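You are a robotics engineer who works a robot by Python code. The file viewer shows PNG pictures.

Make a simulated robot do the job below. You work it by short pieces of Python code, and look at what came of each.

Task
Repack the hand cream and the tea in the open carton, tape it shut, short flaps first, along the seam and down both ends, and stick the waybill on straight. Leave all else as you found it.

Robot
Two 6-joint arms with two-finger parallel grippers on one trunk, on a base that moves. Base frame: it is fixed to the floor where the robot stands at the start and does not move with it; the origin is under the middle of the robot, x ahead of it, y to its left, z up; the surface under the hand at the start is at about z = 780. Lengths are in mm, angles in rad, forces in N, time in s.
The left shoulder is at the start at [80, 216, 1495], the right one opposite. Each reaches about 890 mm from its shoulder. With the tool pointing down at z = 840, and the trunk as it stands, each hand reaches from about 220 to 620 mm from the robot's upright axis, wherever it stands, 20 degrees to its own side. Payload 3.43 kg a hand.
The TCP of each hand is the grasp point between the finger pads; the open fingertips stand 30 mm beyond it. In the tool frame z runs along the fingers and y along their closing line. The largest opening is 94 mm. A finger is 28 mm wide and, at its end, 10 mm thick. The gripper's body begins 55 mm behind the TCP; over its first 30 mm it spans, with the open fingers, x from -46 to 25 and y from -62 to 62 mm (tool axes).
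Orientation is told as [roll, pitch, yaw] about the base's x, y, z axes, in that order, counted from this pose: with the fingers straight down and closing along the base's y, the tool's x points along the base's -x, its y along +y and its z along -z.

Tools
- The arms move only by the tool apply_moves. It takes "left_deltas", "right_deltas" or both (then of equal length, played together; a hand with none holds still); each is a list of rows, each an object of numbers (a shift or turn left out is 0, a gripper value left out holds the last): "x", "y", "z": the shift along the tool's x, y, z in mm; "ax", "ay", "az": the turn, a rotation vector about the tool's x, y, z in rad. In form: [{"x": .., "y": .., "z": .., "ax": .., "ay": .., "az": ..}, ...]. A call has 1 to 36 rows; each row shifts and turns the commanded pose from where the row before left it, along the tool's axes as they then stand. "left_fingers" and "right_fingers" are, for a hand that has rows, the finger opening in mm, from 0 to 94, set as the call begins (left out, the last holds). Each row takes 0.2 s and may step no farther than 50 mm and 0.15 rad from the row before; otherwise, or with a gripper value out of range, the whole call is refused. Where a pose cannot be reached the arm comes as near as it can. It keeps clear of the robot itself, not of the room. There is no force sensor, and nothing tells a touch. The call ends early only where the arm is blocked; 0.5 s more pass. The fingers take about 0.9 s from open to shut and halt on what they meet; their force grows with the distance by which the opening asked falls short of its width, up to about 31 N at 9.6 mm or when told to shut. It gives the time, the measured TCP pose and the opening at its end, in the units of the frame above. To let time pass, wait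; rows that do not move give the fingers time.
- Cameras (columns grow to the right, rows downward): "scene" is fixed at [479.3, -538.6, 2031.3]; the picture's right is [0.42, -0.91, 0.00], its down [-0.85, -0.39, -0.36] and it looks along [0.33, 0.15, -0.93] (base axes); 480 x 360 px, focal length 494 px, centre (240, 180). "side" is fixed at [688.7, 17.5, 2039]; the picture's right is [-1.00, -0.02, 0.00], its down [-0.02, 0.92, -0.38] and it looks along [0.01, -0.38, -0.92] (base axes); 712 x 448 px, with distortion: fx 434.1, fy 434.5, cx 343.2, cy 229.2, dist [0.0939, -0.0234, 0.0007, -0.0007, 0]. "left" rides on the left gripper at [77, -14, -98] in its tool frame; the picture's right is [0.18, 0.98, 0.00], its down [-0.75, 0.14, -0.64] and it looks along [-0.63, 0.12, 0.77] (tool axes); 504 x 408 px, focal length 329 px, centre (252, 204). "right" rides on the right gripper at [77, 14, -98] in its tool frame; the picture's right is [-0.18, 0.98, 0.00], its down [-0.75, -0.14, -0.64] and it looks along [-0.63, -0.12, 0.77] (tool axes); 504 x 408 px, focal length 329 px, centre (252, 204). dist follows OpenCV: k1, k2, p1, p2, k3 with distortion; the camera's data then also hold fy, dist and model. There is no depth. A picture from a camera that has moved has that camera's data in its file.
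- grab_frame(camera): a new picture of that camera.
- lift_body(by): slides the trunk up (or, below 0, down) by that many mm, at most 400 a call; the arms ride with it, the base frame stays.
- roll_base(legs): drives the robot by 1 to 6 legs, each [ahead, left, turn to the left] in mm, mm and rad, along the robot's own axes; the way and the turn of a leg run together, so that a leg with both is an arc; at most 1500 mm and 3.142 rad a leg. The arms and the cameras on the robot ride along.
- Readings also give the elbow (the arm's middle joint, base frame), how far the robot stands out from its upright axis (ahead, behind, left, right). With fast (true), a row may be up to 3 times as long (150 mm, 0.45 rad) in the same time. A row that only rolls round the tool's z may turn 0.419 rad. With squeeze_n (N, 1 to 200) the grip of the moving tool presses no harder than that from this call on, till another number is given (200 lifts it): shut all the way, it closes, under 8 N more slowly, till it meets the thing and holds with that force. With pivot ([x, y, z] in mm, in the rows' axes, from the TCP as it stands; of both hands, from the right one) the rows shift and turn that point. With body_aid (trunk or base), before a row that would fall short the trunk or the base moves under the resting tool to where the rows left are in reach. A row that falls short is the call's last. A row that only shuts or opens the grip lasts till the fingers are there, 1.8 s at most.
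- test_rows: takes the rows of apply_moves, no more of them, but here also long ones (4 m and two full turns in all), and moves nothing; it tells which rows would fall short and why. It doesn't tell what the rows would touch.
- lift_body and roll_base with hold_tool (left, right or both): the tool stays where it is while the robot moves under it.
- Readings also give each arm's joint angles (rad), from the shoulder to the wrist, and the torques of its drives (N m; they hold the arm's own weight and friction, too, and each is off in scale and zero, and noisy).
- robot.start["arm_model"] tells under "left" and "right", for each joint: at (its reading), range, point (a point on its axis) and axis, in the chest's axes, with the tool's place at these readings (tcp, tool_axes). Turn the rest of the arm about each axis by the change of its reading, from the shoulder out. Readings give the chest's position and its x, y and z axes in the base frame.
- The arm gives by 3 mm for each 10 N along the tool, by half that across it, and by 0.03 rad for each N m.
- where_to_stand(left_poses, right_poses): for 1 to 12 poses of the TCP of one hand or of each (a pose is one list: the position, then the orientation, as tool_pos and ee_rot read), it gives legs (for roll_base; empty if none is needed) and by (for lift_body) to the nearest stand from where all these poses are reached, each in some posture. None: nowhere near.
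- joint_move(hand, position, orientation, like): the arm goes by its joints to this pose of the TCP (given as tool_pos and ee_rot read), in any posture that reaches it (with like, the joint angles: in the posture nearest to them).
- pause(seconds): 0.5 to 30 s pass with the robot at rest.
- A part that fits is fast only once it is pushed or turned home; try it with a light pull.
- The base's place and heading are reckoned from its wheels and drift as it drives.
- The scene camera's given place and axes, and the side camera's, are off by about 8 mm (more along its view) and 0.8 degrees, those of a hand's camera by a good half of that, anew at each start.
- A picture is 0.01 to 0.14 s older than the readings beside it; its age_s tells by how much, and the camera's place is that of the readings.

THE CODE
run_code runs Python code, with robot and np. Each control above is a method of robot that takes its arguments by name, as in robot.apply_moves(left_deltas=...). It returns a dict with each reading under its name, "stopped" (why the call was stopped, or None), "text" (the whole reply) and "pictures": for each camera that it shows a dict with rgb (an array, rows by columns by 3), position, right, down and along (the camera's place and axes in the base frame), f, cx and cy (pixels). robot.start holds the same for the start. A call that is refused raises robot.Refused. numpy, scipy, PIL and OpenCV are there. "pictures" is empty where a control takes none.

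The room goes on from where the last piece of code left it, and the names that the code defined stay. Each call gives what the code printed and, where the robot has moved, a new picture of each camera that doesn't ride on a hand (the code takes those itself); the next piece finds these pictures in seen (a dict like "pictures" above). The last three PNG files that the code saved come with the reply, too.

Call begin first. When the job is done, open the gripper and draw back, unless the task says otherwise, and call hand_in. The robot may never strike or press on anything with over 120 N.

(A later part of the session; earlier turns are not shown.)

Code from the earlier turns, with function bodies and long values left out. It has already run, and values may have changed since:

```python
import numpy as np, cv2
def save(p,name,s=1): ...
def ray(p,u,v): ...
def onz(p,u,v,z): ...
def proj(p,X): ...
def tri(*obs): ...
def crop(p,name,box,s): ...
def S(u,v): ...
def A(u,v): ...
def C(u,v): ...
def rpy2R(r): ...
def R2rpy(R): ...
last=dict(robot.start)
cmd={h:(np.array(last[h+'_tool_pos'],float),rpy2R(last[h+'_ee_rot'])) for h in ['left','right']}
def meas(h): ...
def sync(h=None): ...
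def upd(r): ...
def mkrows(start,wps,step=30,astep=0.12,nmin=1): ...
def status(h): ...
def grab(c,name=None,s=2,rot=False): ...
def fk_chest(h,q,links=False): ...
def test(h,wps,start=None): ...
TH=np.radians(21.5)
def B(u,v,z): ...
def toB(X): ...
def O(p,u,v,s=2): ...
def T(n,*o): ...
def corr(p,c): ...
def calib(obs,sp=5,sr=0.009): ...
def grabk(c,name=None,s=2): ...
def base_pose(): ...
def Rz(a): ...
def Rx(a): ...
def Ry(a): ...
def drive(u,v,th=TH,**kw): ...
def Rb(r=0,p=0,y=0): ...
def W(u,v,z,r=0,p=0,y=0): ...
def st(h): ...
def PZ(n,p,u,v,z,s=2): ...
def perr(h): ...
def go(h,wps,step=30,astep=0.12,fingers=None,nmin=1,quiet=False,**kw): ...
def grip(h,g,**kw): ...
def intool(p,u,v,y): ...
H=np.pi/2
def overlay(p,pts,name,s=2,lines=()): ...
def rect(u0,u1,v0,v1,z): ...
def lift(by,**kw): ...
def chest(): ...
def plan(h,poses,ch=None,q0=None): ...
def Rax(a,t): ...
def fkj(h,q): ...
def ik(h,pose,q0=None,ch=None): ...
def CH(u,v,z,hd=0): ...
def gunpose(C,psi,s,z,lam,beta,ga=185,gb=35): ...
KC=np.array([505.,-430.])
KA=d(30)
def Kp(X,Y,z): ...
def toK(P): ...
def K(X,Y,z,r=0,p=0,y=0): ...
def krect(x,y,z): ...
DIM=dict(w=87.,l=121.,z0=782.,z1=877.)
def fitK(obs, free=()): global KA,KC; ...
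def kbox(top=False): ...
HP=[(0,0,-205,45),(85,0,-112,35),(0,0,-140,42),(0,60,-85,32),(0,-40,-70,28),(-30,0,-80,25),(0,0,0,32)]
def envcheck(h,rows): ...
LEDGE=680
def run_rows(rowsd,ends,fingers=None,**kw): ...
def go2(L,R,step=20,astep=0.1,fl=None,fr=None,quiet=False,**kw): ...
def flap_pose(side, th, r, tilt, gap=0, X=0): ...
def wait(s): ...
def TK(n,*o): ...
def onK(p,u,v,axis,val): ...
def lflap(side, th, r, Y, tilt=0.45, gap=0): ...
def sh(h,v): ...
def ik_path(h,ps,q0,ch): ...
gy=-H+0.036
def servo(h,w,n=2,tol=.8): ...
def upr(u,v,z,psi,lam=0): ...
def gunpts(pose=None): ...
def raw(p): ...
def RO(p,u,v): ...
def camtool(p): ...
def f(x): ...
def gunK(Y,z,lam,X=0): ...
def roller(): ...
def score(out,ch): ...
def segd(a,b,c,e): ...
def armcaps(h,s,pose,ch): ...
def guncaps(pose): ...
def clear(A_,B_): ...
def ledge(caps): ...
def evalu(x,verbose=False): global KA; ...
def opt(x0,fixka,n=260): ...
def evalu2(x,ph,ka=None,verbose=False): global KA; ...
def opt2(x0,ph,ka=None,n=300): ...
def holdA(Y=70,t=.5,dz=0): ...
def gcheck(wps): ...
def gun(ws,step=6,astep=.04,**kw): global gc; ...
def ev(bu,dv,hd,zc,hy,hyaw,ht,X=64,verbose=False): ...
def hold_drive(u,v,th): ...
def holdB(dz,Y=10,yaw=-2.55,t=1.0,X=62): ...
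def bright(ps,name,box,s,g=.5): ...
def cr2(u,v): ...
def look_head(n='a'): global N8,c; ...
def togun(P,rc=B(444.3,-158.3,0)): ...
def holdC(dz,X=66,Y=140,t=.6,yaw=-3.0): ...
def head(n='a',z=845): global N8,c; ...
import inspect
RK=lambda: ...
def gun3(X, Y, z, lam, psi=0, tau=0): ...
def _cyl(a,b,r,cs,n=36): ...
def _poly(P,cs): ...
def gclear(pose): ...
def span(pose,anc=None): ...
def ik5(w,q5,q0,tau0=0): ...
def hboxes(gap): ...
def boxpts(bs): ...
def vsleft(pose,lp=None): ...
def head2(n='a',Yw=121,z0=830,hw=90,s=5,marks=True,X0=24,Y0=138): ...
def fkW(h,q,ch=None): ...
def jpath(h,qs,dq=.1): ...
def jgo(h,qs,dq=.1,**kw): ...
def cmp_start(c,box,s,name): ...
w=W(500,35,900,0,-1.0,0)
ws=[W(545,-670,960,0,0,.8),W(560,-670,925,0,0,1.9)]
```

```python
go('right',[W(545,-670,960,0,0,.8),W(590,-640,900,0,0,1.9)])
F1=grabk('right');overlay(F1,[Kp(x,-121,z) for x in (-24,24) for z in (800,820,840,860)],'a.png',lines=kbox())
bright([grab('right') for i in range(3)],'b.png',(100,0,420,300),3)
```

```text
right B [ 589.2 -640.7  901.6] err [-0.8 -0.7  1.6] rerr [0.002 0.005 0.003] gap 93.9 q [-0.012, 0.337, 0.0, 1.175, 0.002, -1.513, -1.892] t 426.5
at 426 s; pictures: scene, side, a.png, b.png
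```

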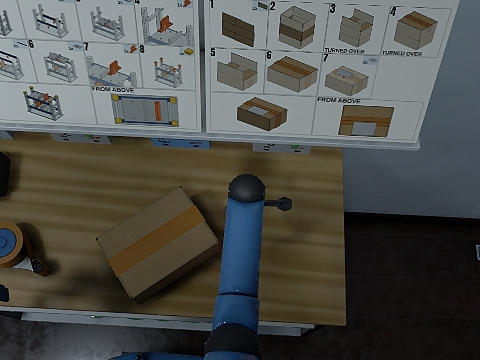

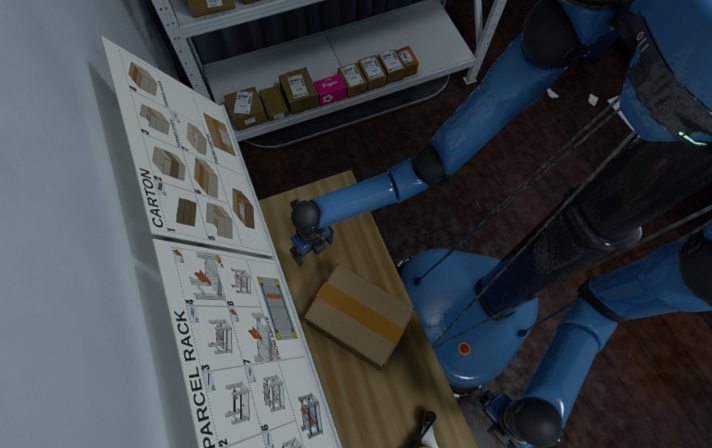

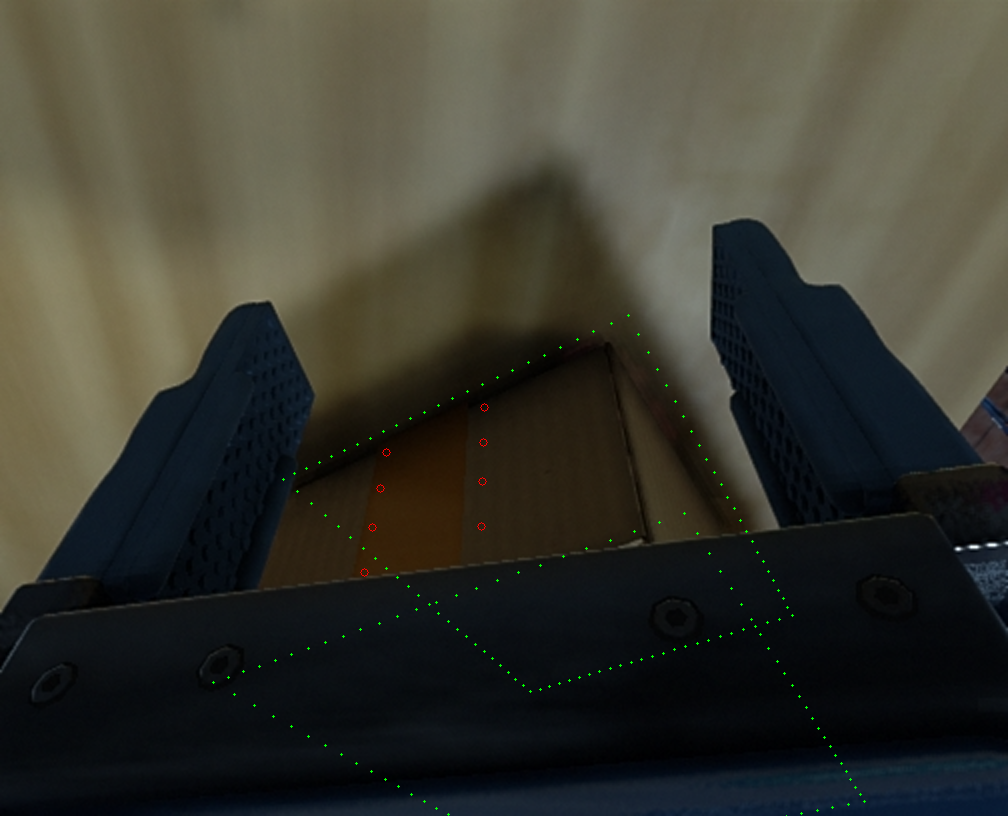

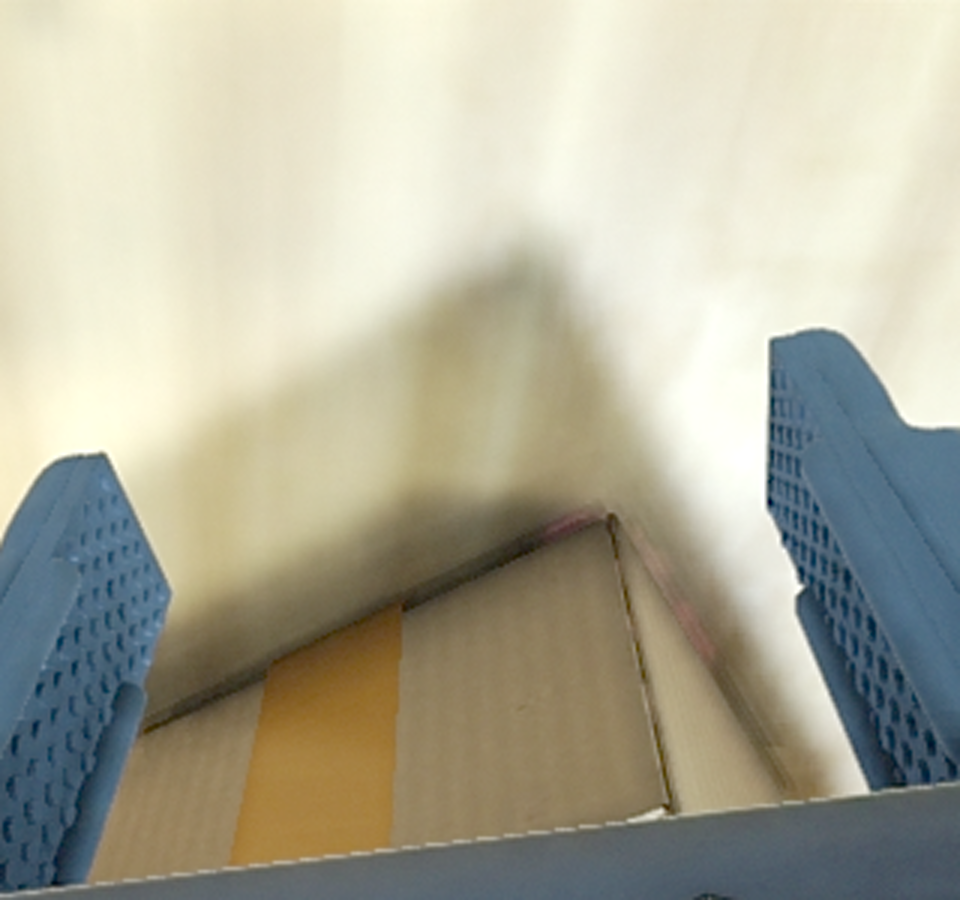

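```python
go('right',[W(580,-610,940,0,-.45,1.9)]);F2=grabk('right');overlay(F2,[],'a.png',lines=kbox())
w=W(470,-330,985,0,-.15,-.9);plan('left',[w])
go('left',[w]);F3=grabk('left');overlay(F3,[],'b.png',lines=kbox())
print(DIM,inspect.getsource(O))
```

```text
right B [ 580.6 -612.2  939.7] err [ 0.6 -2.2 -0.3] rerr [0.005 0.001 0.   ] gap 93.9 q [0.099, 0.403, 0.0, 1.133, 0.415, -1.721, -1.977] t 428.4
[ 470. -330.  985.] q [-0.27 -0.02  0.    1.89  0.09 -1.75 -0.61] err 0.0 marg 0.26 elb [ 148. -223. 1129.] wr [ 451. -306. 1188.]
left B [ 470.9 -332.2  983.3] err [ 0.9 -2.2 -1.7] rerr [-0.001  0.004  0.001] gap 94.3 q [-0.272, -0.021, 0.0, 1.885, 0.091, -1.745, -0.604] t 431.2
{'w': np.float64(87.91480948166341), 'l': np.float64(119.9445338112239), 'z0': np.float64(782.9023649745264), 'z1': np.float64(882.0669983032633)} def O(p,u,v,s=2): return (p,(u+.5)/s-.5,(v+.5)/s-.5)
at 431 s; pictures: scene, side, a.png, b.png
```

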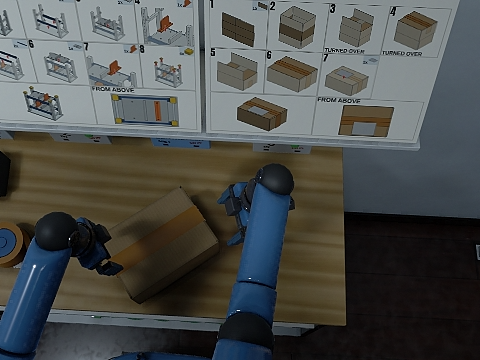

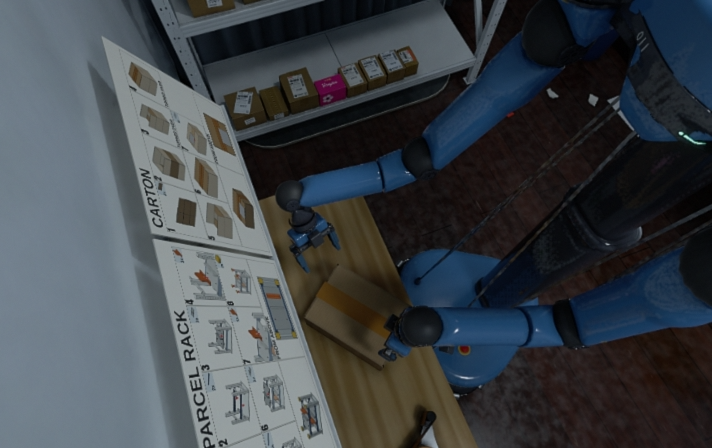

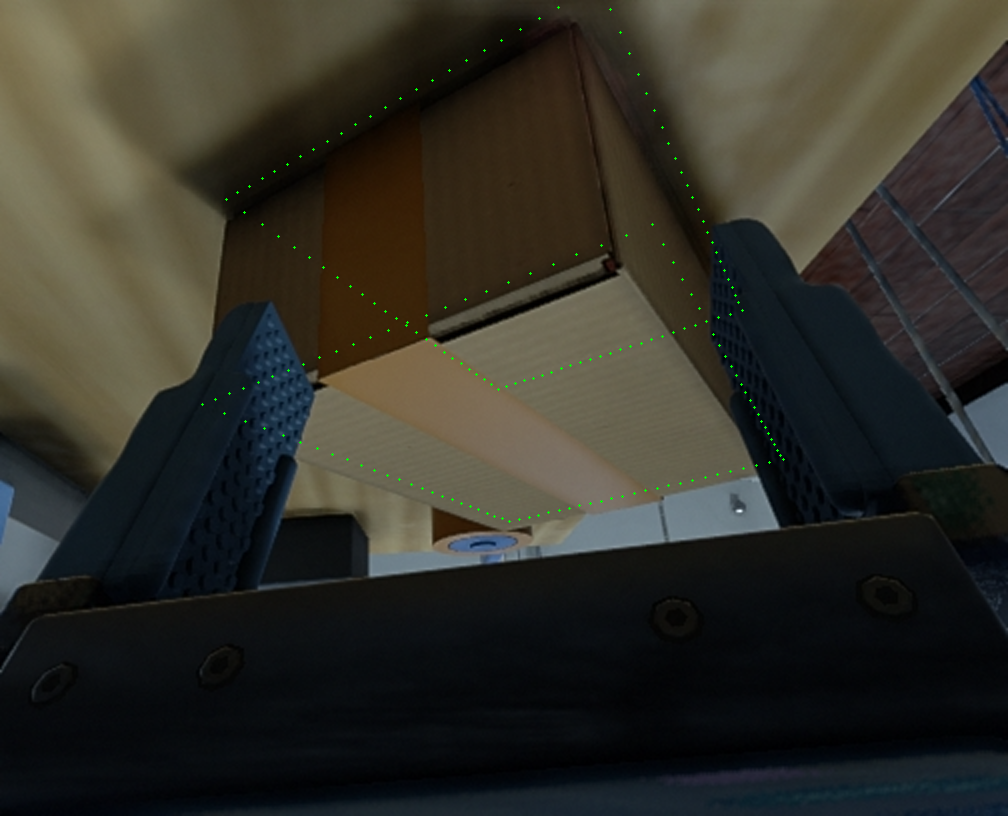

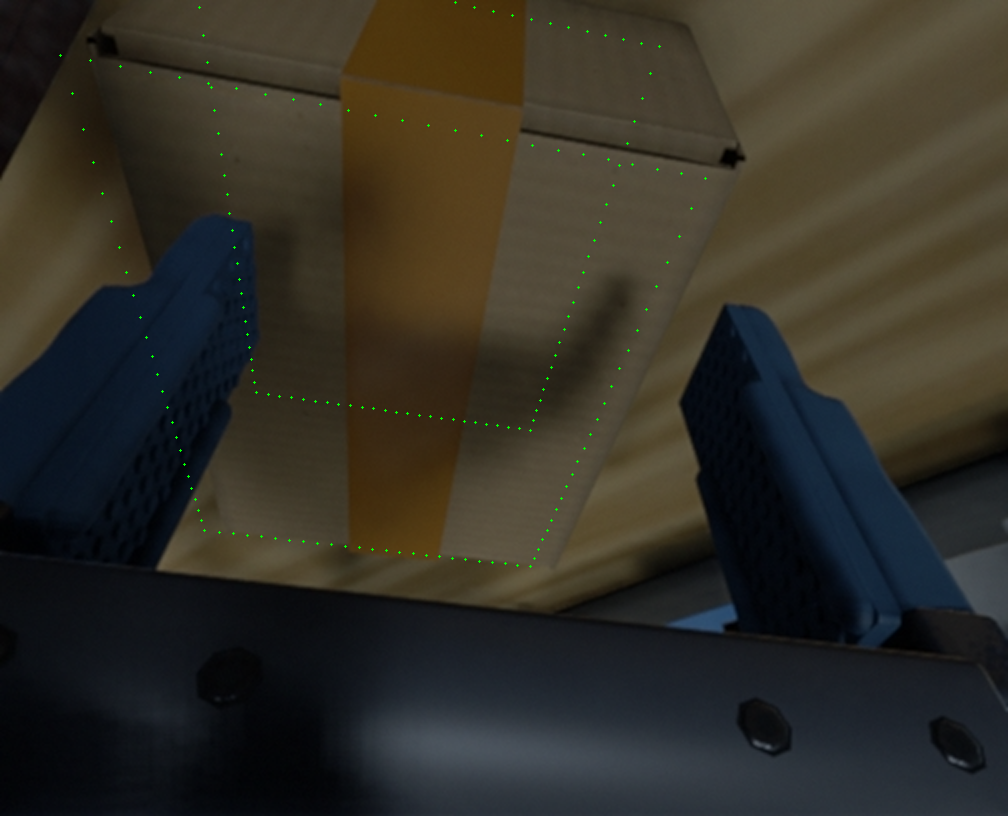

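```python
print(KC,np.degrees(KA))
fitK([(F2,575,22,-1,-1,0),(F2,226,217,1,-1,0),(F2,617,263,-1,-1,1),(F1,609,344,-1,-1,0),(F3,93,40,-1,1,1),(F3,740,155,1,1,1),(F3,552,567,1,-1,1),(F3,690,23,1,1,0)])
overlay(F2,[],'a.png',lines=kbox());overlay(F3,[],'b.png',lines=kbox())
```

```text
[ 525.38040598 -446.03900806] 38.94870023873988
K [ 528.6 -433.5] 39.7 {'w': np.float64(87.9), 'l': np.float64(119.9), 'z0': np.float64(782.9), 'z1': np.float64(882.1)} res [-0.9 -1.7 -1.1  2.   0.6 -4.8 -1.1 -1.8 -1.8 -2.7  3.6 -0.   1.4 -3.  -0.2  1.9]
at 431 s; pictures: a.png, b.png
```

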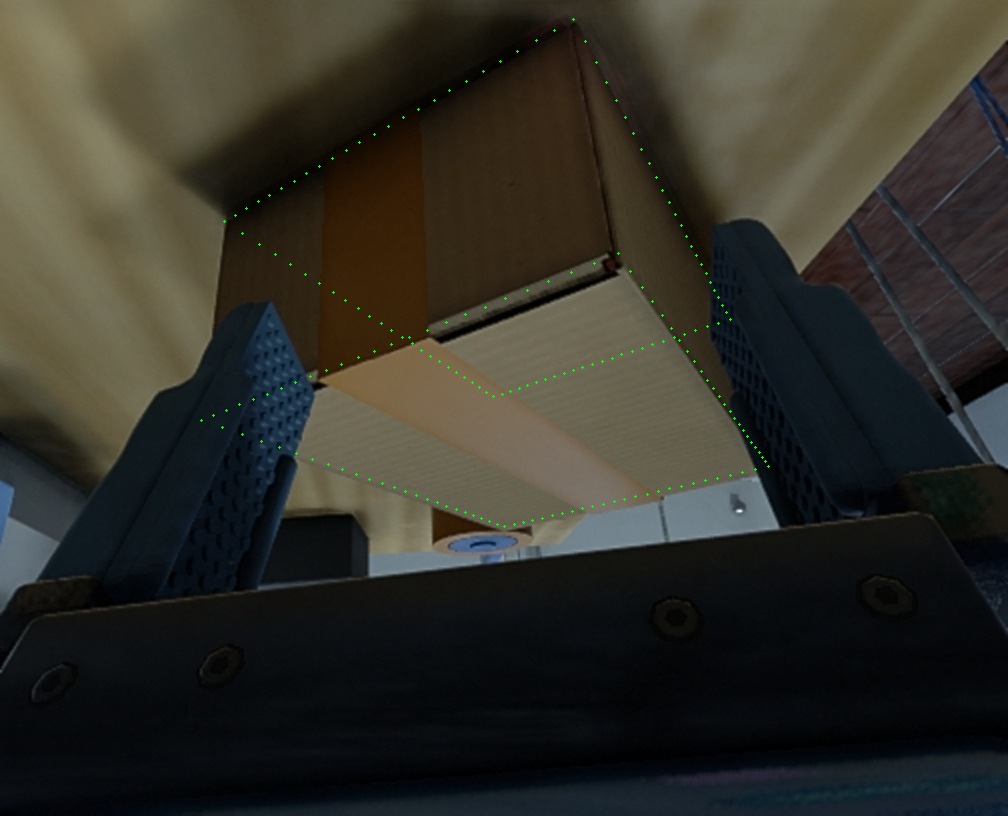

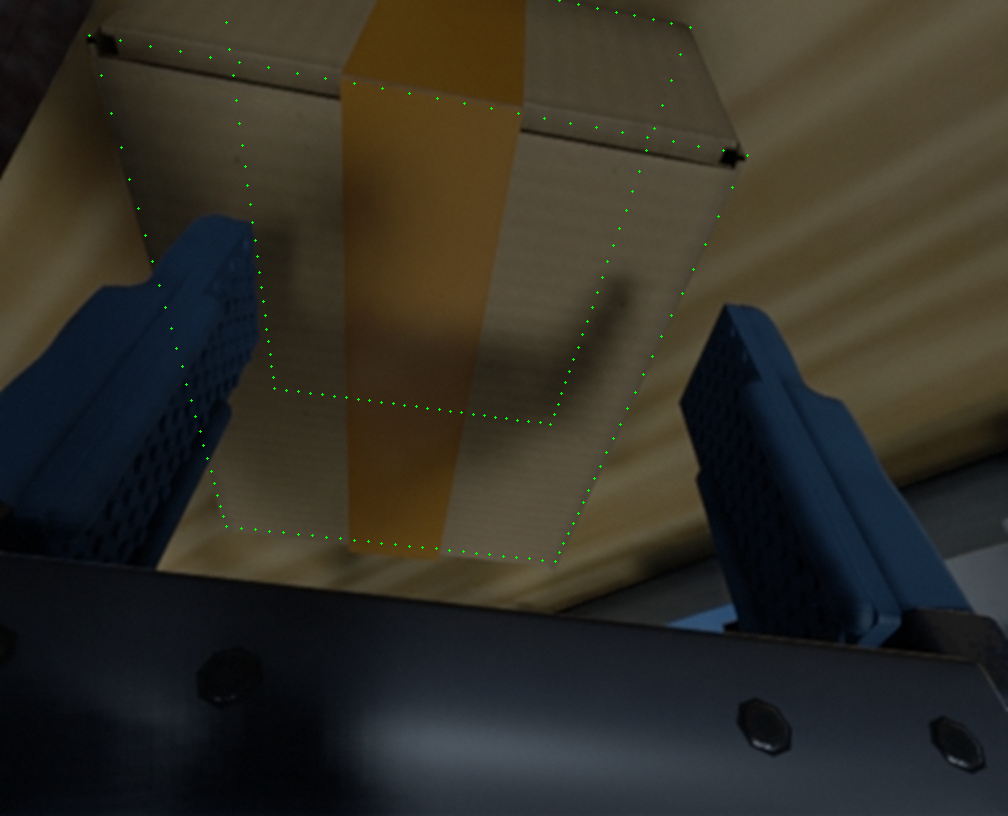

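```python
def rub(s,off,z,X=0,t=.6):
    R=K(0,0,0,-s*t,-.25 if s<0 else .1,0)[1];return Kp(X,s*(121+off),z)-R@np.array([0,-s*9,28]),R
for h,s in (('left',1),('right',-1)):
    plan(h,[rub(s,25,930),rub(s,0,876),rub(s,0,797)])
wsR=[W(570,-650,960,0,0,1.2),rub(-1,35,925)]
plan('right',wsR)
go('right',wsR,fingers=0);go('left',[rub(1,35,925)],fingers=0)
go2([rub(1,20,872)],[rub(-1,20,872)])
print(last['left_joint torques'],last['right_joint torques'])
grabk('left','a.png');grabk('right','b.png')
```

```text
[ 421.9 -302.1  947.9] q [ 0.06 -0.32  0.    1.94  0.54 -1.34  0.62] err 0.0 marg 0.62 elb [  42. -219. 1137.] wr [ 361. -202. 1116.]
[ 437.9 -321.4  893.9] q [-0.02 -0.25  0.    1.72  0.55 -1.17  0.61] err 0.0 marg 0.84 elb [  65. -214. 1132.] wr [ 377. -222. 1062.]
[ 437.9 -321.4  814.9] q [-0.02 -0.18  0.    1.39  0.63 -0.96  0.45] err 0.2 marg 0.97 elb [  92. -214. 1129.] wr [ 377. -222.  984.]
[ 633.3 -566.6  947.5] q [ 0.06  0.71  0.    0.55  0.58 -1.56 -0.93] err 0.0 marg 0.45 elb [ 384. -664. 1242.] wr [ 675. -682. 1111.]
[ 617.3 -547.3  893.5] q [ 0.03  0.62  0.    0.58  0.58 -1.48 -0.94] err 9.6 marg 0.53 elb [ 407. -655. 1269.] wr [ 652. -663. 1063.]
[ 617.3 -547.3  814.5] q [ 0.03  0.54  0.    0.58  0.55 -1.4  -0.96] err 59.4 marg 0.55 elb [ 387. -655. 1246.] wr [ 614. -662. 1020.]
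[ 570. -650.  960.] q [ 0.01  0.27  0.    1.46  0.   -1.73 -1.21] err 0.0 marg 0.28 elb [ 250. -647. 1152.] wr [ 570. -650. 1165.]
[ 639.7 -574.3  942.5] q [ 0.08  0.82  0.    0.33  0.58 -1.47 -1.01] err 0.1 marg 0.30 elb [ 408. -669. 1271.] wr [ 681. -690. 1106.]
Traceback (most recent call last):
  File "code110", line 7, in <module>
    go('right',wsR,fingers=0);go('left',[rub(1,35,925)],fingers=0)
    ~~^^^^^^^^^^^^^^^^^^^^^^^
  File "code16", line 26, in go
    r=run_rows({h:rows},{h:end},{h:fingers},**kw)
  File "code29", line 30, in run_rows
    if c<min(8,envcheck(h,[{}])-1): raise RuntimeError(f'ledge/shelf clearance {h} {c:.0f}')
                                    ^^^^^^^^^^^^^^^^^^^^^^^^^^^^^^^^^^^^^^^^^^^^^^^^^^^^^^^^
RuntimeError: ledge/shelf clearance right -26
at 431 s; pictures: none, as the robot has not moved
```

```python
def rub(s,off,z,X=0,t=.6):
    R=K(0,0,0,-s*t,-.6 if s<0 else .1,0)[1];return Kp(X,s*(121+off),z)-R@np.array([0,-s*9,28]),R
def hledge(w):
    return round(min(min(np.hypot(max(LEDGE-u,0),max(1135-zz,0)),LEDGE+85-u)-rad for x,y,z,rad in HP for u,v,zz in [toB(w[0]+w[1]@np.array([x,y,z]))]))
def hclear(w,gap=0,parts=slice(2,4)):
    P=(w[0]+boxpts(hboxes(gap)[parts])@w[1].T-Kp(0,0,0))@RK();q=np.abs(P-[0,0,835])-[91,124,52.5]
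    return round((np.linalg.norm(np.maximum(q,0),axis=1)+np.minimum(q.max(1),0)).min()),round(P[:,2].min()-783)
ch=CH(37.2,-434.7,1400,0)
for h,s in (('left',1),('right',-1)):
    ws=[rub(s,30,910),rub(s,0,876),rub(s,0,797)];plan(h,ws,ch);print([(hledge(w),hclear(w)) for w in ws])
print(HP)
```

```text
[ 418.7 -298.3  927.9] q [ 0.09 -0.31  0.    2.16  0.54 -1.55  0.71] err 0.0 marg 0.41 elb [  44. -225. 1043.] wr [ 358. -198. 1096.]
[ 437.9 -321.4  893.9] q [-0.01 -0.26  0.    2.02  0.51 -1.42  0.74] err 0.0 marg 0.55 elb [  58. -218. 1041.] wr [ 377. -222. 1062.]
[ 437.9 -321.4  814.9] q [-0.01 -0.25  0.    1.76  0.54 -1.21  0.62] err 0.2 marg 0.80 elb [  62. -218. 1040.] wr [ 377. -222.  983.]
[(261, (113, 151)), (261, (68, 117)), (294, (3, 38))]
[ 632.1 -574.1  924.9] q [ 0.14  0.49  0.    1.09  0.82 -1.69 -0.97] err 0.0 marg 0.32 elb [ 318. -679. 1098.] wr [ 633. -724. 1064.]
[ 612.9 -551.   890.9] q [ 0.1   0.43  0.    1.08  0.82 -1.61 -0.99] err 0.0 marg 0.40 elb [ 300. -669. 1086.] wr [ 613. -701. 1030.]
[ 612.9 -551.   811.9] q [ 0.1   0.55  0.    0.61  0.84 -1.37 -1.25] err 0.0 marg 0.57 elb [ 338. -673. 1112.] wr [ 613. -701.  952.]
[(40, (95, 114)), (79, (50, 80)), (93, (0, 1))]
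[(0, 0, -205, 45), (85, 0, -112, 35), (0, 0, -140, 42), (0, 60, -85, 32), (0, -40, -70, 28), (-30, 0, -80, 25), (0, 0, 0, 32)]
at 431 s; pictures: none, as the robot has not moved
```

```python
def rub(s,off,z,X=0):
    t=np.interp(z,[797,876],[.78,.62]);p=np.interp(z,[797,876],[-.28,-.5]) if s<0 else .1
    R=K(0,0,0,-s*t,p,0)[1];return Kp(X,s*(121+off),z)-R@np.array([0,-s*9,28]),R
ch=CH(37.2,-434.7,1390,0)
for h,s in (('left',1),('right',-1)):
    ws=[rub(s,30,900),rub(s,0,876),rub(s,0,835),rub(s,0,797)];plan(h,ws,ch);print([(hledge(w),hclear(w)) for w in ws])
go('right',[W(540,-660,1000,0,-.1,1.0)],fingers=0);go('left',[W(400,-260,1000,0,0,0)],fingers=0)
lift(1390-last['chest position'][2])
go('right',[rub(-1,30,900)]);go('left',[rub(1,30,900)])
go2([rub(1,15,874)],[rub(-1,15,874)])
print(last['left_joint torques'],last['right_joint torques'])
grabk('left','a.png');grabk('right','b.png')
```

```text
[ 418.4 -298.1  917.5] q [ 0.1  -0.31  0.    2.16  0.55 -1.54  0.7 ] err 0.0 marg 0.41 elb [  41. -226. 1034.] wr [ 355. -196. 1084.]
[ 437.6 -321.1  893.5] q [ 0.   -0.27  0.    2.05  0.53 -1.43  0.74] err 0.0 marg 0.52 elb [  56. -219. 1031.] wr [ 374. -219. 1060.]
[ 436.6 -320.2  850.5] q [ 0.04 -0.3   0.    1.9   0.63 -1.26  0.59] err 0.1 marg 0.66 elb [  46. -222. 1033.] wr [ 364. -208. 1006.]
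[ 435.7 -319.5  810.5] q [ 0.08 -0.3   0.    1.74  0.75 -1.12  0.42] err 0.1 marg 0.82 elb [  46. -225. 1033.] wr [ 355. -199.  956.]
[(267, (105, 139)), (263, (68, 115)), (293, (41, 65)), (297, (18, 18))]
[ 633.7 -573.2  915.4] q [ 0.12  0.54  0.    1.03  0.76 -1.73 -0.91] err 0.0 marg 0.28 elb [ 333. -677. 1098.] wr [ 648. -716. 1062.]
[ 614.5 -550.1  891.4] q [ 0.08  0.47  0.    1.07  0.76 -1.68 -0.91] err 0.0 marg 0.33 elb [ 314. -667. 1084.] wr [ 629. -693. 1038.]
[ 617.4 -549.6  849.4] q [ 0.07  0.65  0.    0.62  0.73 -1.59 -1.02] err 0.0 marg 0.42 elb [ 366. -668. 1124.] wr [ 657. -689.  994.]
[ 619.7 -549.1  810. ] q [ 0.06  0.71  0.    0.43  0.67 -1.59 -1.02] err 35.4 marg 0.39 elb [ 422. -669. 1192.] wr [ 653. -684.  972.]
[(35, (93, 113)), (65, (55, 89)), (63, (30, 51)), (39, (18, 15))]
right B [ 539.2 -662.3  998.5] err [-0.8 -2.3 -1.5] rerr [ 0.     0.    -0.001] gap 0.0 q [0.079, 0.164, 0.0, 1.721, 0.091, -1.836, -1.052] t 433.4
left B [ 399.5 -260.9 1001.4] err [-0.5 -0.9  1.4] rerr [ 0.002  0.002 -0.   ] gap 0.2 q [-0.164, -0.175, 0.0, 2.107, -0.003, -1.934, 0.164] t 435.5
chest [194.9, -386.2, 1390.7] None
right B [ 633.  -572.3  913.1] err [-0.7  0.9 -2.3] rerr [-0.003  0.001 -0.002] gap 0.0 q [0.127, 0.522, 0.0, 1.061, 0.761, -1.738, -0.909] t 439.0
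left B [ 418.4 -296.8  916.4] err [-0.   1.2 -1.1] rerr [-0.006  0.004  0.004] gap 0.2 q [0.096, -0.325, 0.0, 2.162, 0.557, -1.536, 0.705] t 441.0
left B [ 427.8 -306.2  890.7] err [-0.1  3.3 -0.7] rerr [-0.     0.005 -0.   ] gap 0.2 q [0.047, -0.307, 0.0, 2.066, 0.546, -1.443, 0.7] t 441.9
right B [ 622.6 -561.7  886.5] err [-1.7 -0.  -2.9] rerr [-0.002 -0.005 -0.004] gap 0.0 q [0.108, 0.497, 0.0, 1.018, 0.757, -1.676, -0.942] t 441.9
[0.4, 1.71, -1.34, 11.82, 0.48, 0.38, -0.04] [-0.29, 17.32, 0.25, 6.21, 0.65, -0.44, 0.09]
at 442 s; pictures: scene, side, a.png, b.png
```

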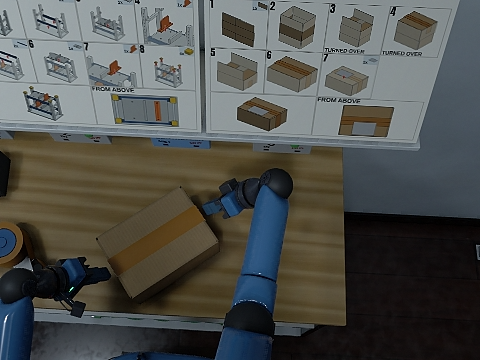

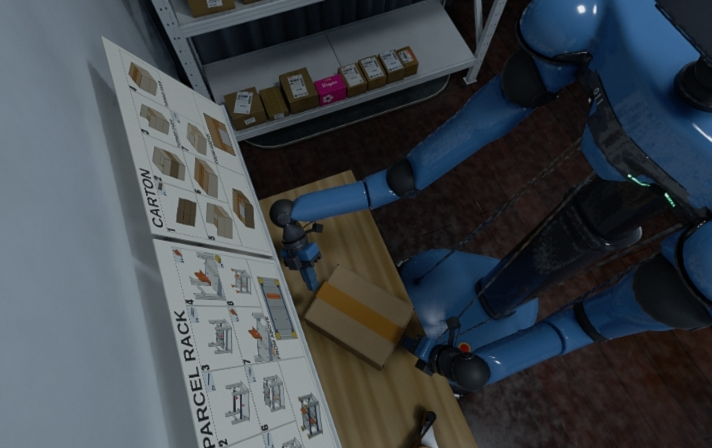

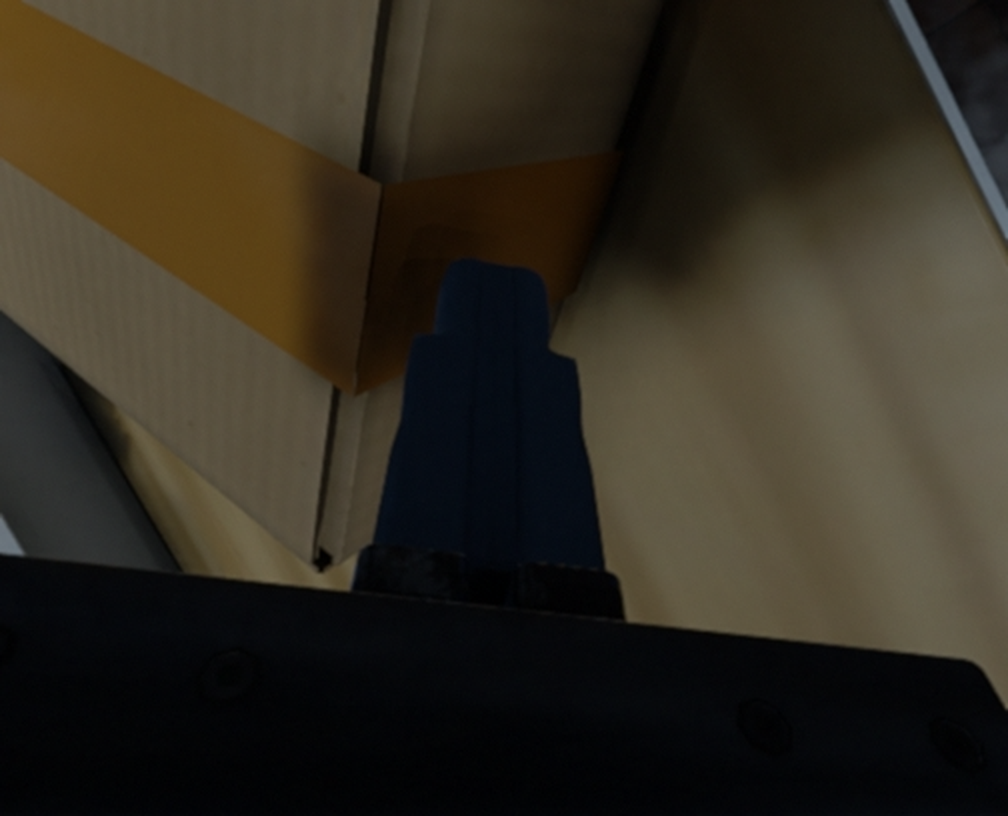

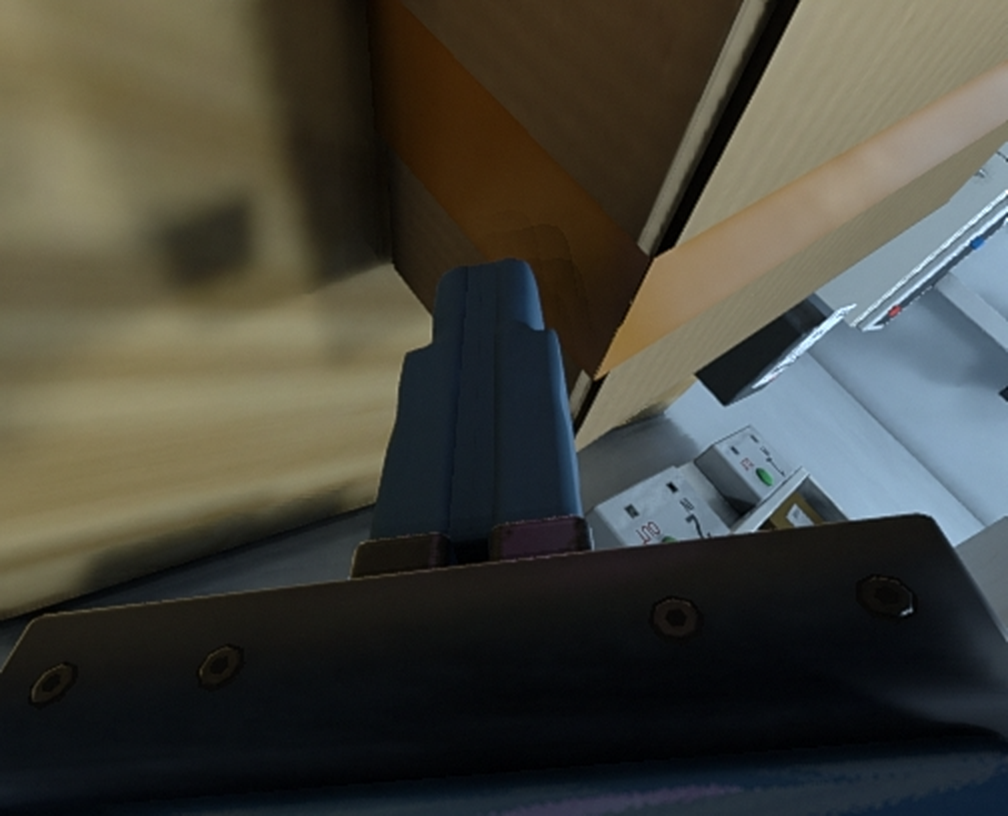

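```python
lift(-60,hold_tool='both')
for h,s in (('left',1),('right',-1)): plan(h,[rub(s,0,874),rub(s,0,835),rub(s,0,800)])
def rep(): 
    for h in ('left','right'):
        e=(meas(h)[0]-cmd[h][0])@RK();print(h,'errK',e.round(1),'tq',last[h+'_joint torques'],end=' | ')
    print()
for o in (10,4,0,-3):
    go2([rub(1,o,874)],[rub(-1,o,874)],step=3,quiet=True);print(o,end=' ');rep()
```

```text
chest [194.5, -386.9, 1329.6] None
[ 437.5 -321.1  891.4] q [-0.01 -0.25  0.    2.21  0.52 -1.59  0.85] err 0.0 marg 0.35 elb [  66. -215.  969.] wr [ 374. -218. 1057.]
[ 436.6 -320.2  850.5] q [ 0.03 -0.3   0.    2.1   0.6  -1.41  0.72] err 0.1 marg 0.47 elb [  46. -218.  973.] wr [ 364. -208. 1006.]
[ 435.8 -319.5  813.7] q [ 0.07 -0.33  0.    1.97  0.69 -1.26  0.58] err 0.1 marg 0.60 elb [  37. -221.  975.] wr [ 356. -200.  960.]
[ 614.6 -550.1  889.4] q [ 0.09  0.46  0.    1.27  0.79 -1.82 -0.77] err 0.2 marg 0.18 elb [ 312. -664. 1022.] wr [ 630. -693. 1036.]
[ 617.4 -549.6  849.4] q [ 0.08  0.56  0.    0.98  0.75 -1.79 -0.84] err 0.2 marg 0.21 elb [ 342. -664. 1042.] wr [ 657. -689.  994.]
[ 619.5 -549.1  813.2] q [ 0.07  0.74  0.    0.52  0.71 -1.68 -0.96] err 0.1 marg 0.33 elb [ 389. -666. 1086.] wr [ 679. -686.  954.]
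10 left errK [-1.7 -1.3  0.4] tq [-0.05, 2.47, -1.82, 11.71, 0.45, 0.42, 0.03] | right errK [ 0.1  0.2 -0.6] tq [-0.67, 17.41, -0.14, 5.98, 0.68, -0.17, 0.02] | 
4 left errK [-0.8  0.1  1.2] tq [-0.32, 3.77, -1.81, 11.19, 0.69, 1.26, -0.05] | right errK [ 0.8  1.5 -0.3] tq [-2.31, 17.34, 0.02, 5.58, 1.11, -0.53, 0.06] | 
0 left errK [-1.3  2.1  1.7] tq [-1.53, 5.84, -1.68, 11.55, 1.43, 2.97, 0.04] | right errK [ 0.2 -1.9  0.5] tq [-6.35, 12.83, 0.53, 5.04, 2.13, -1.81, 0.04] | 
-3 left errK [-1.7  5.   1.5] tq [-2.57, 7.3, -1.7, 11.14, 2.15, 4.37, 0.07] | right errK [-0.3 -4.6  0.4] tq [-9.95, 11.32, 0.23, 5.1, 3.21, -2.4, 0.05] |
at 446 s; pictures: scene, side
```

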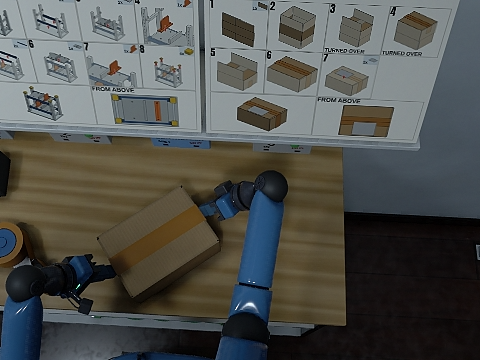

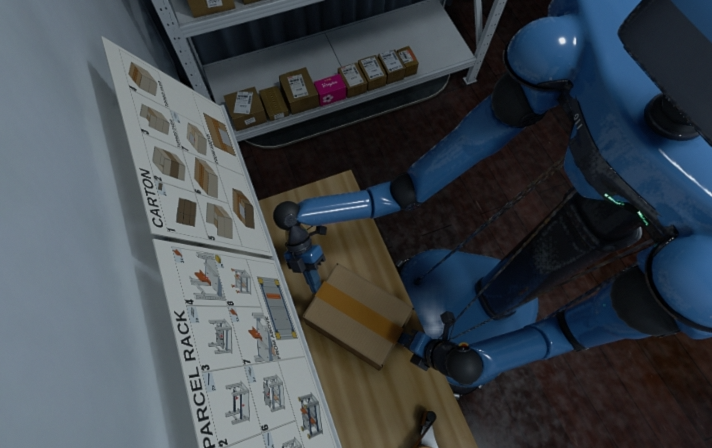

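```python
go2([rub(1,1,874)],[rub(-1,1,874)],step=4,quiet=True);rep()
for z in (850,825,802):
    go2([rub(1,1,z)],[rub(-1,1,z)],step=5,quiet=True);print(z,end=' ');rep()
grabk('left','a.png');grabk('right','b.png')
```

```text
left errK [-1.1  1.7  0. ] tq [-0.95, 4.56, -1.81, 10.86, 1.61, 2.36, -0.03] | right errK [ 0.5 -1.7  0. ] tq [-4.6, 14.2, 0.07, 4.5, 1.84, -1.37, 0.02] | 
850 left errK [-2.8  2.2  6.3] tq [-1.34, 2.87, -1.79, 5.85, 0.42, 1.08, 0.04] | right errK [-1.1 -3.   3.7] tq [-5.41, 10.92, -0.03, 3.06, 0.41, -0.88, 0.05] | 
825 left errK [-1.5  2.   4. ] tq [-1.83, 2.28, -1.46, 6.1, 0.54, 0.92, 0.01] | right errK [-0.3 -1.5  5.1] tq [-6.23, 10.49, 0.47, 2.31, 0.26, -0.95, 0.05] | 
802 left errK [-1.1  2.5  3.5] tq [-0.92, 2.95, -1.19, 7.84, 0.17, 1.33, 0.05] | right errK [ 0.7 -2.3  3.4] tq [-5.3, 12.68, 0.09, 1.98, 0.17, -0.97, 0.05] |
at 452 s; pictures: scene, side, a.png, b.png
```

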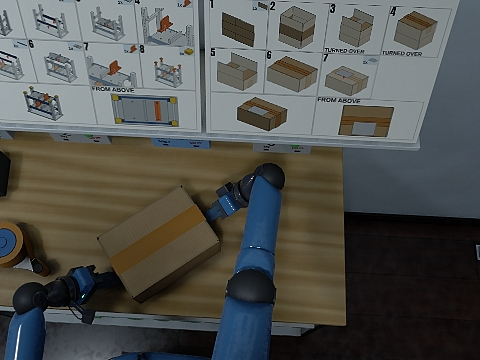

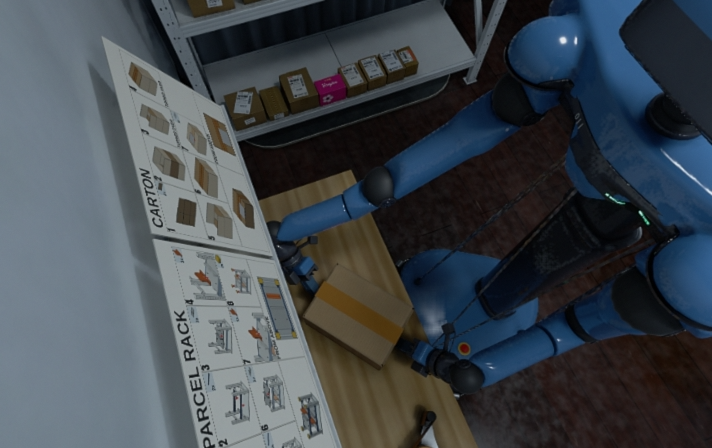

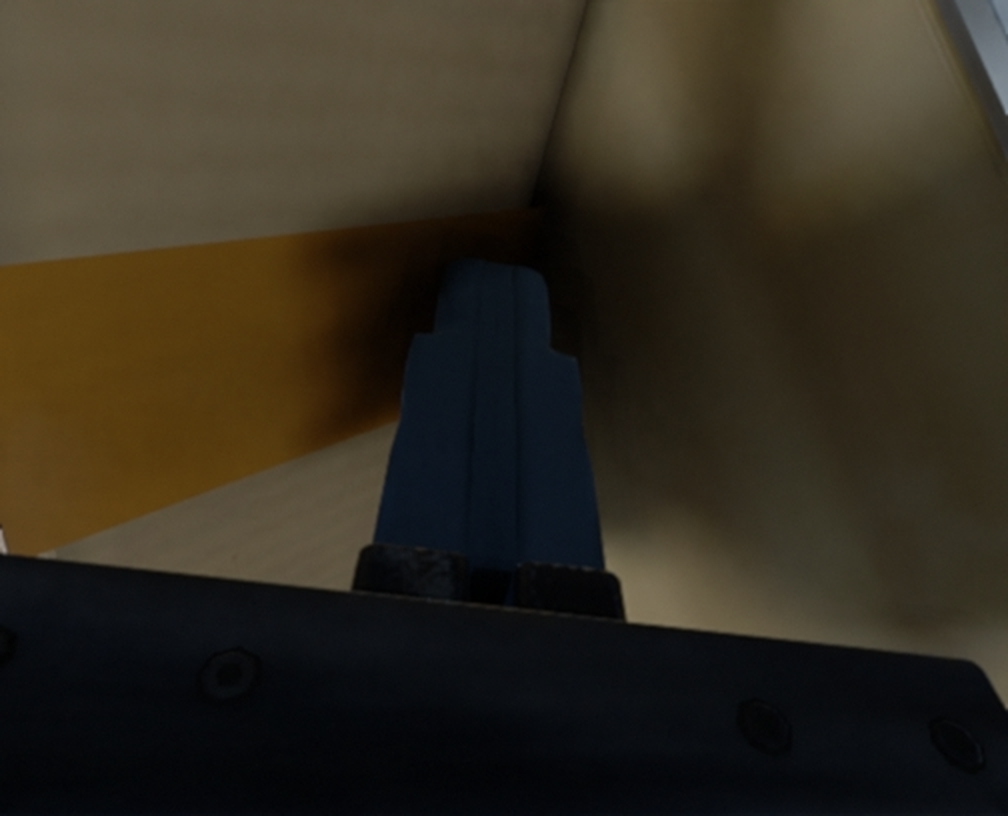

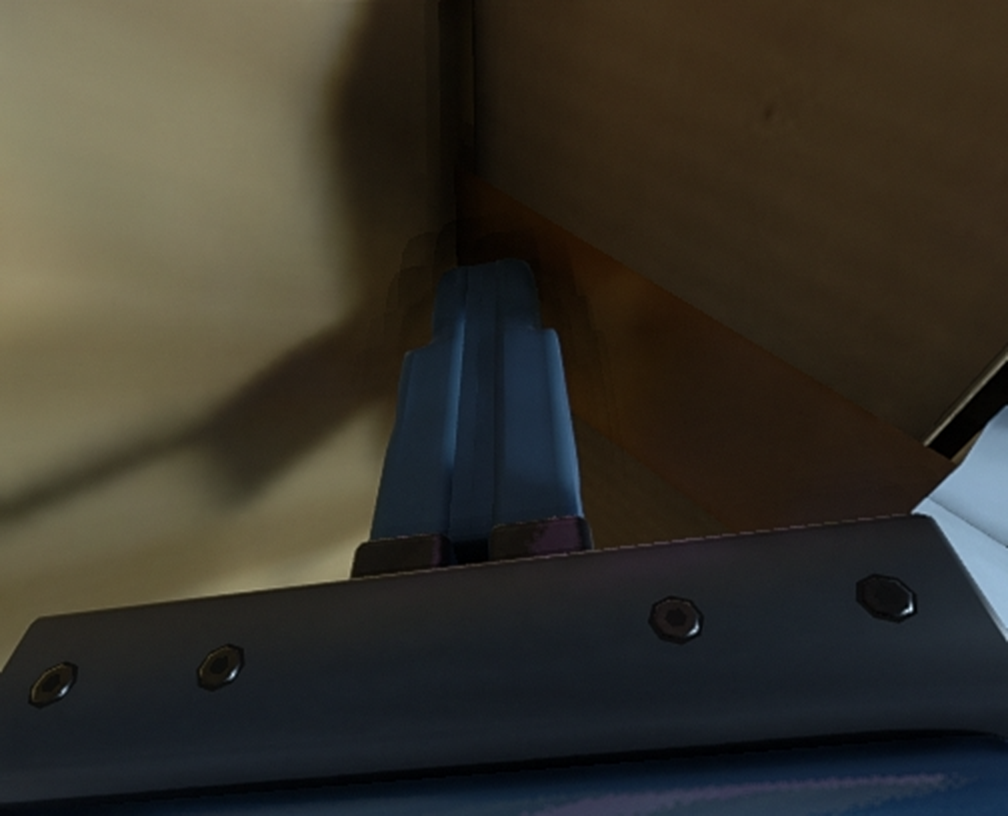

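```python
go2([rub(1,1,797)],[rub(-1,1,801)],step=3,quiet=True);rep()
go2([rub(1,8,803),rub(1,25,815)],[rub(-1,8,806),rub(-1,20,820)],step=6,quiet=True);rep()
E1=grabk('left','a.png');E2=grabk('right','b.png')
go2([rub(1,30,900)],[rub(-1,28,895)],step=20,quiet=True)
go('right',[W(560,-640,890,0,-.2,.6)])
lift(110)
```

```text
left errK [-1.2  1.4  4.9] tq [-0.98, 1.8, -1.83, 7.33, 0.24, 0.73, 0.0] | right errK [ 0.6 -2.2  4. ] tq [-5.32, 11.95, 0.28, 1.54, 0.12, -0.96, 0.04] | 
left errK [-0.6 -0.7 -0.3] tq [-0.2, 1.59, -1.4, 11.07, 0.52, 0.12, 0.04] | right errK [ 1.6  2.4 -2.1] tq [-0.56, 20.21, 0.2, 5.19, 0.68, -0.64, 0.02] | 
right B [ 560.6 -639.7  889.4] err [ 0.6  0.3 -0.6] rerr [ 0.002  0.007 -0.003] gap 0.0 q [0.037, 0.195, 0.0, 1.836, 0.124, -1.874, -0.588] t 457.8
chest [195.7, -387.0, 1440.5] None
at 460 s; pictures: scene, side, a.png, b.png
```

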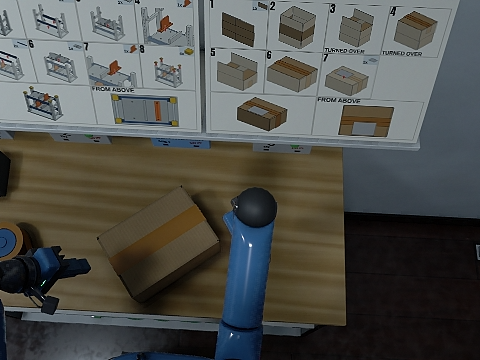

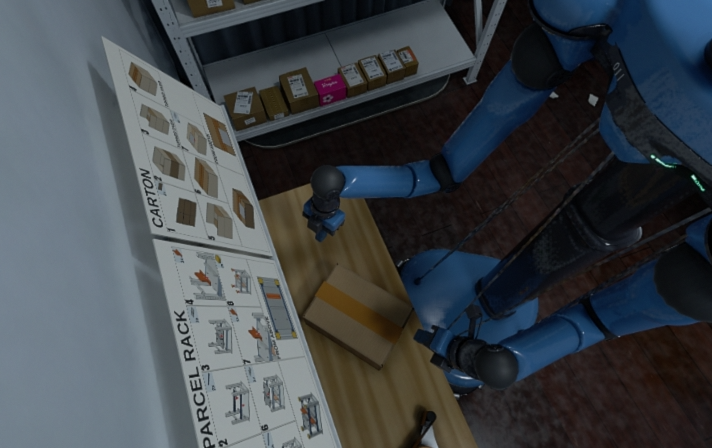

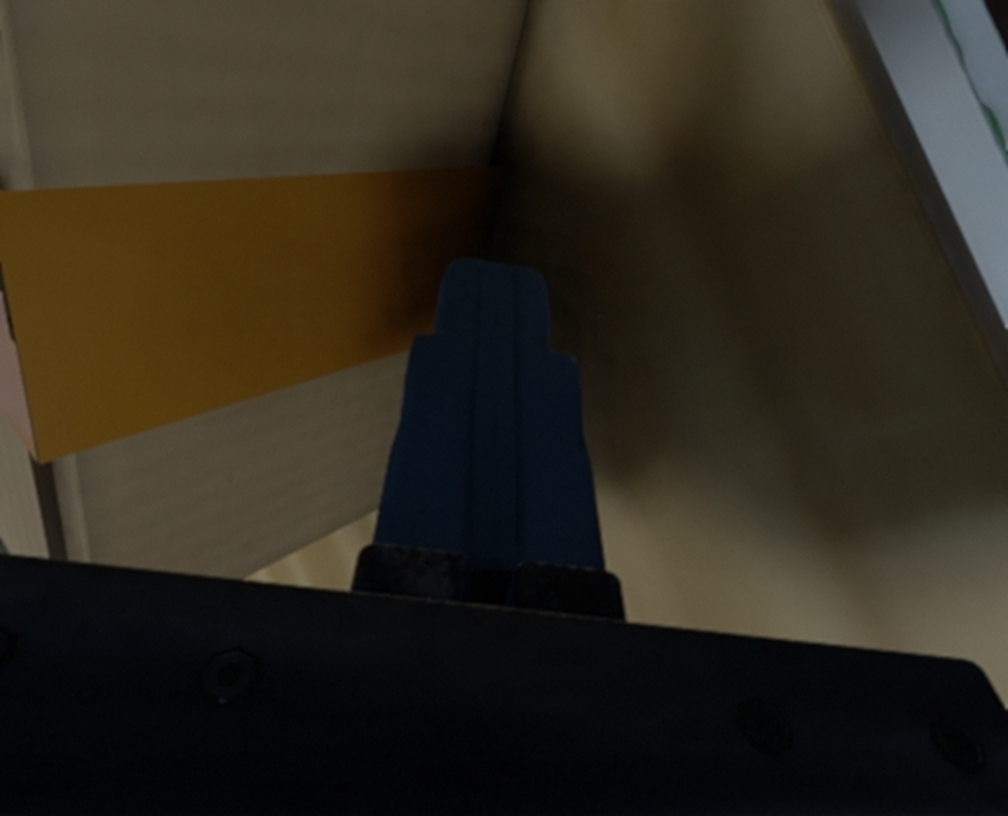

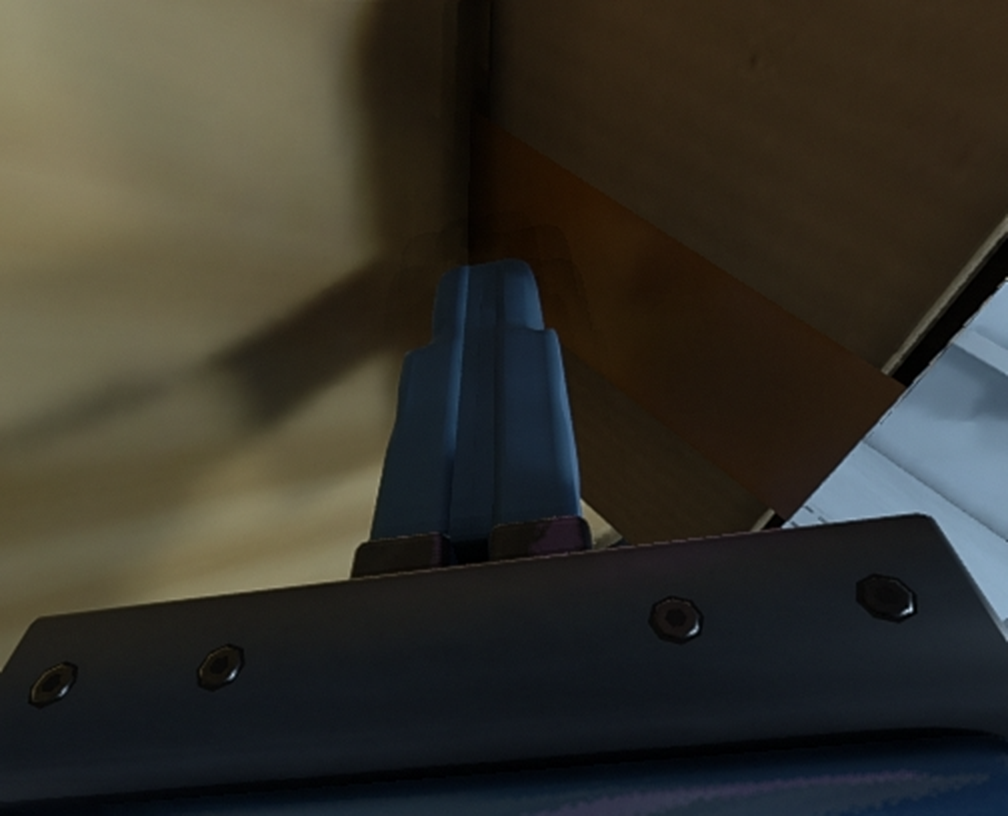

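```python
def dab(Y,z,X=0): return K(X,Y,z+30,0,0,-H)
plan('left',[dab(102,920),dab(0,885),dab(-102,885)]);print(hledge(dab(-102,900)))
go('right',[W(430,-700,950,0,0,0)])
go('left',[dab(102,925),dab(102,896)],fingers=12)
for z in (890,887,884):
    go('left',[dab(102,z)],step=3,quiet=True);print(z,((meas('left')[0]-cmd['left'][0])@RK()).round(1),last['left_joint torques'])
grabk('left','a.png')
```

```text
[ 463.5 -355.   950. ] q [-0.38  0.06  0.    1.86  0.   -1.92 -0.49] err 0.0 marg 0.09 elb [ 175. -238. 1081.] wr [ 463. -355. 1155.]
[ 528.6 -433.5  915. ] q [-0.49  0.3   0.    1.43  0.   -1.73 -0.39] err 0.0 marg 0.28 elb [ 247. -284. 1106.] wr [ 529. -434. 1120.]
[ 593.8 -512.   915. ] q [-0.56  0.63  0.    0.91  0.   -1.53 -0.32] err 0.0 marg 0.47 elb [ 326. -345. 1169.] wr [ 594. -512. 1120.]
41
right B [ 429.8 -700.7  949.2] err [-0.2 -0.7 -0.8] rerr [ 0.    -0.002  0.002] gap 0.0 q [0.168, -0.093, 0.0, 2.028, 0.0, -1.932, -0.171] t 461.2
left B [ 464.  -354.6  926.2] err [0.6 0.4 0.2] rerr [-0.006 -0.006 -0.001] gap 12.0 q [-0.382, 0.044, 0.0, 1.808, 0.0, -1.847, -0.494] t 465.0
890 [-0.1 -0.3  2.7] [-0.32, 7.31, -1.82, 10.47, -0.14, -0.26, -0.02]
887 [ 0.3 -0.7  1.4] [-0.25, 6.82, -1.57, 10.86, -0.06, -0.08, 0.04]
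884 [1.  0.6 1.5] [-0.16, 6.54, -1.85, 10.95, -0.16, -0.13, -0.01]
at 467 s; pictures: scene, side, a.png
```

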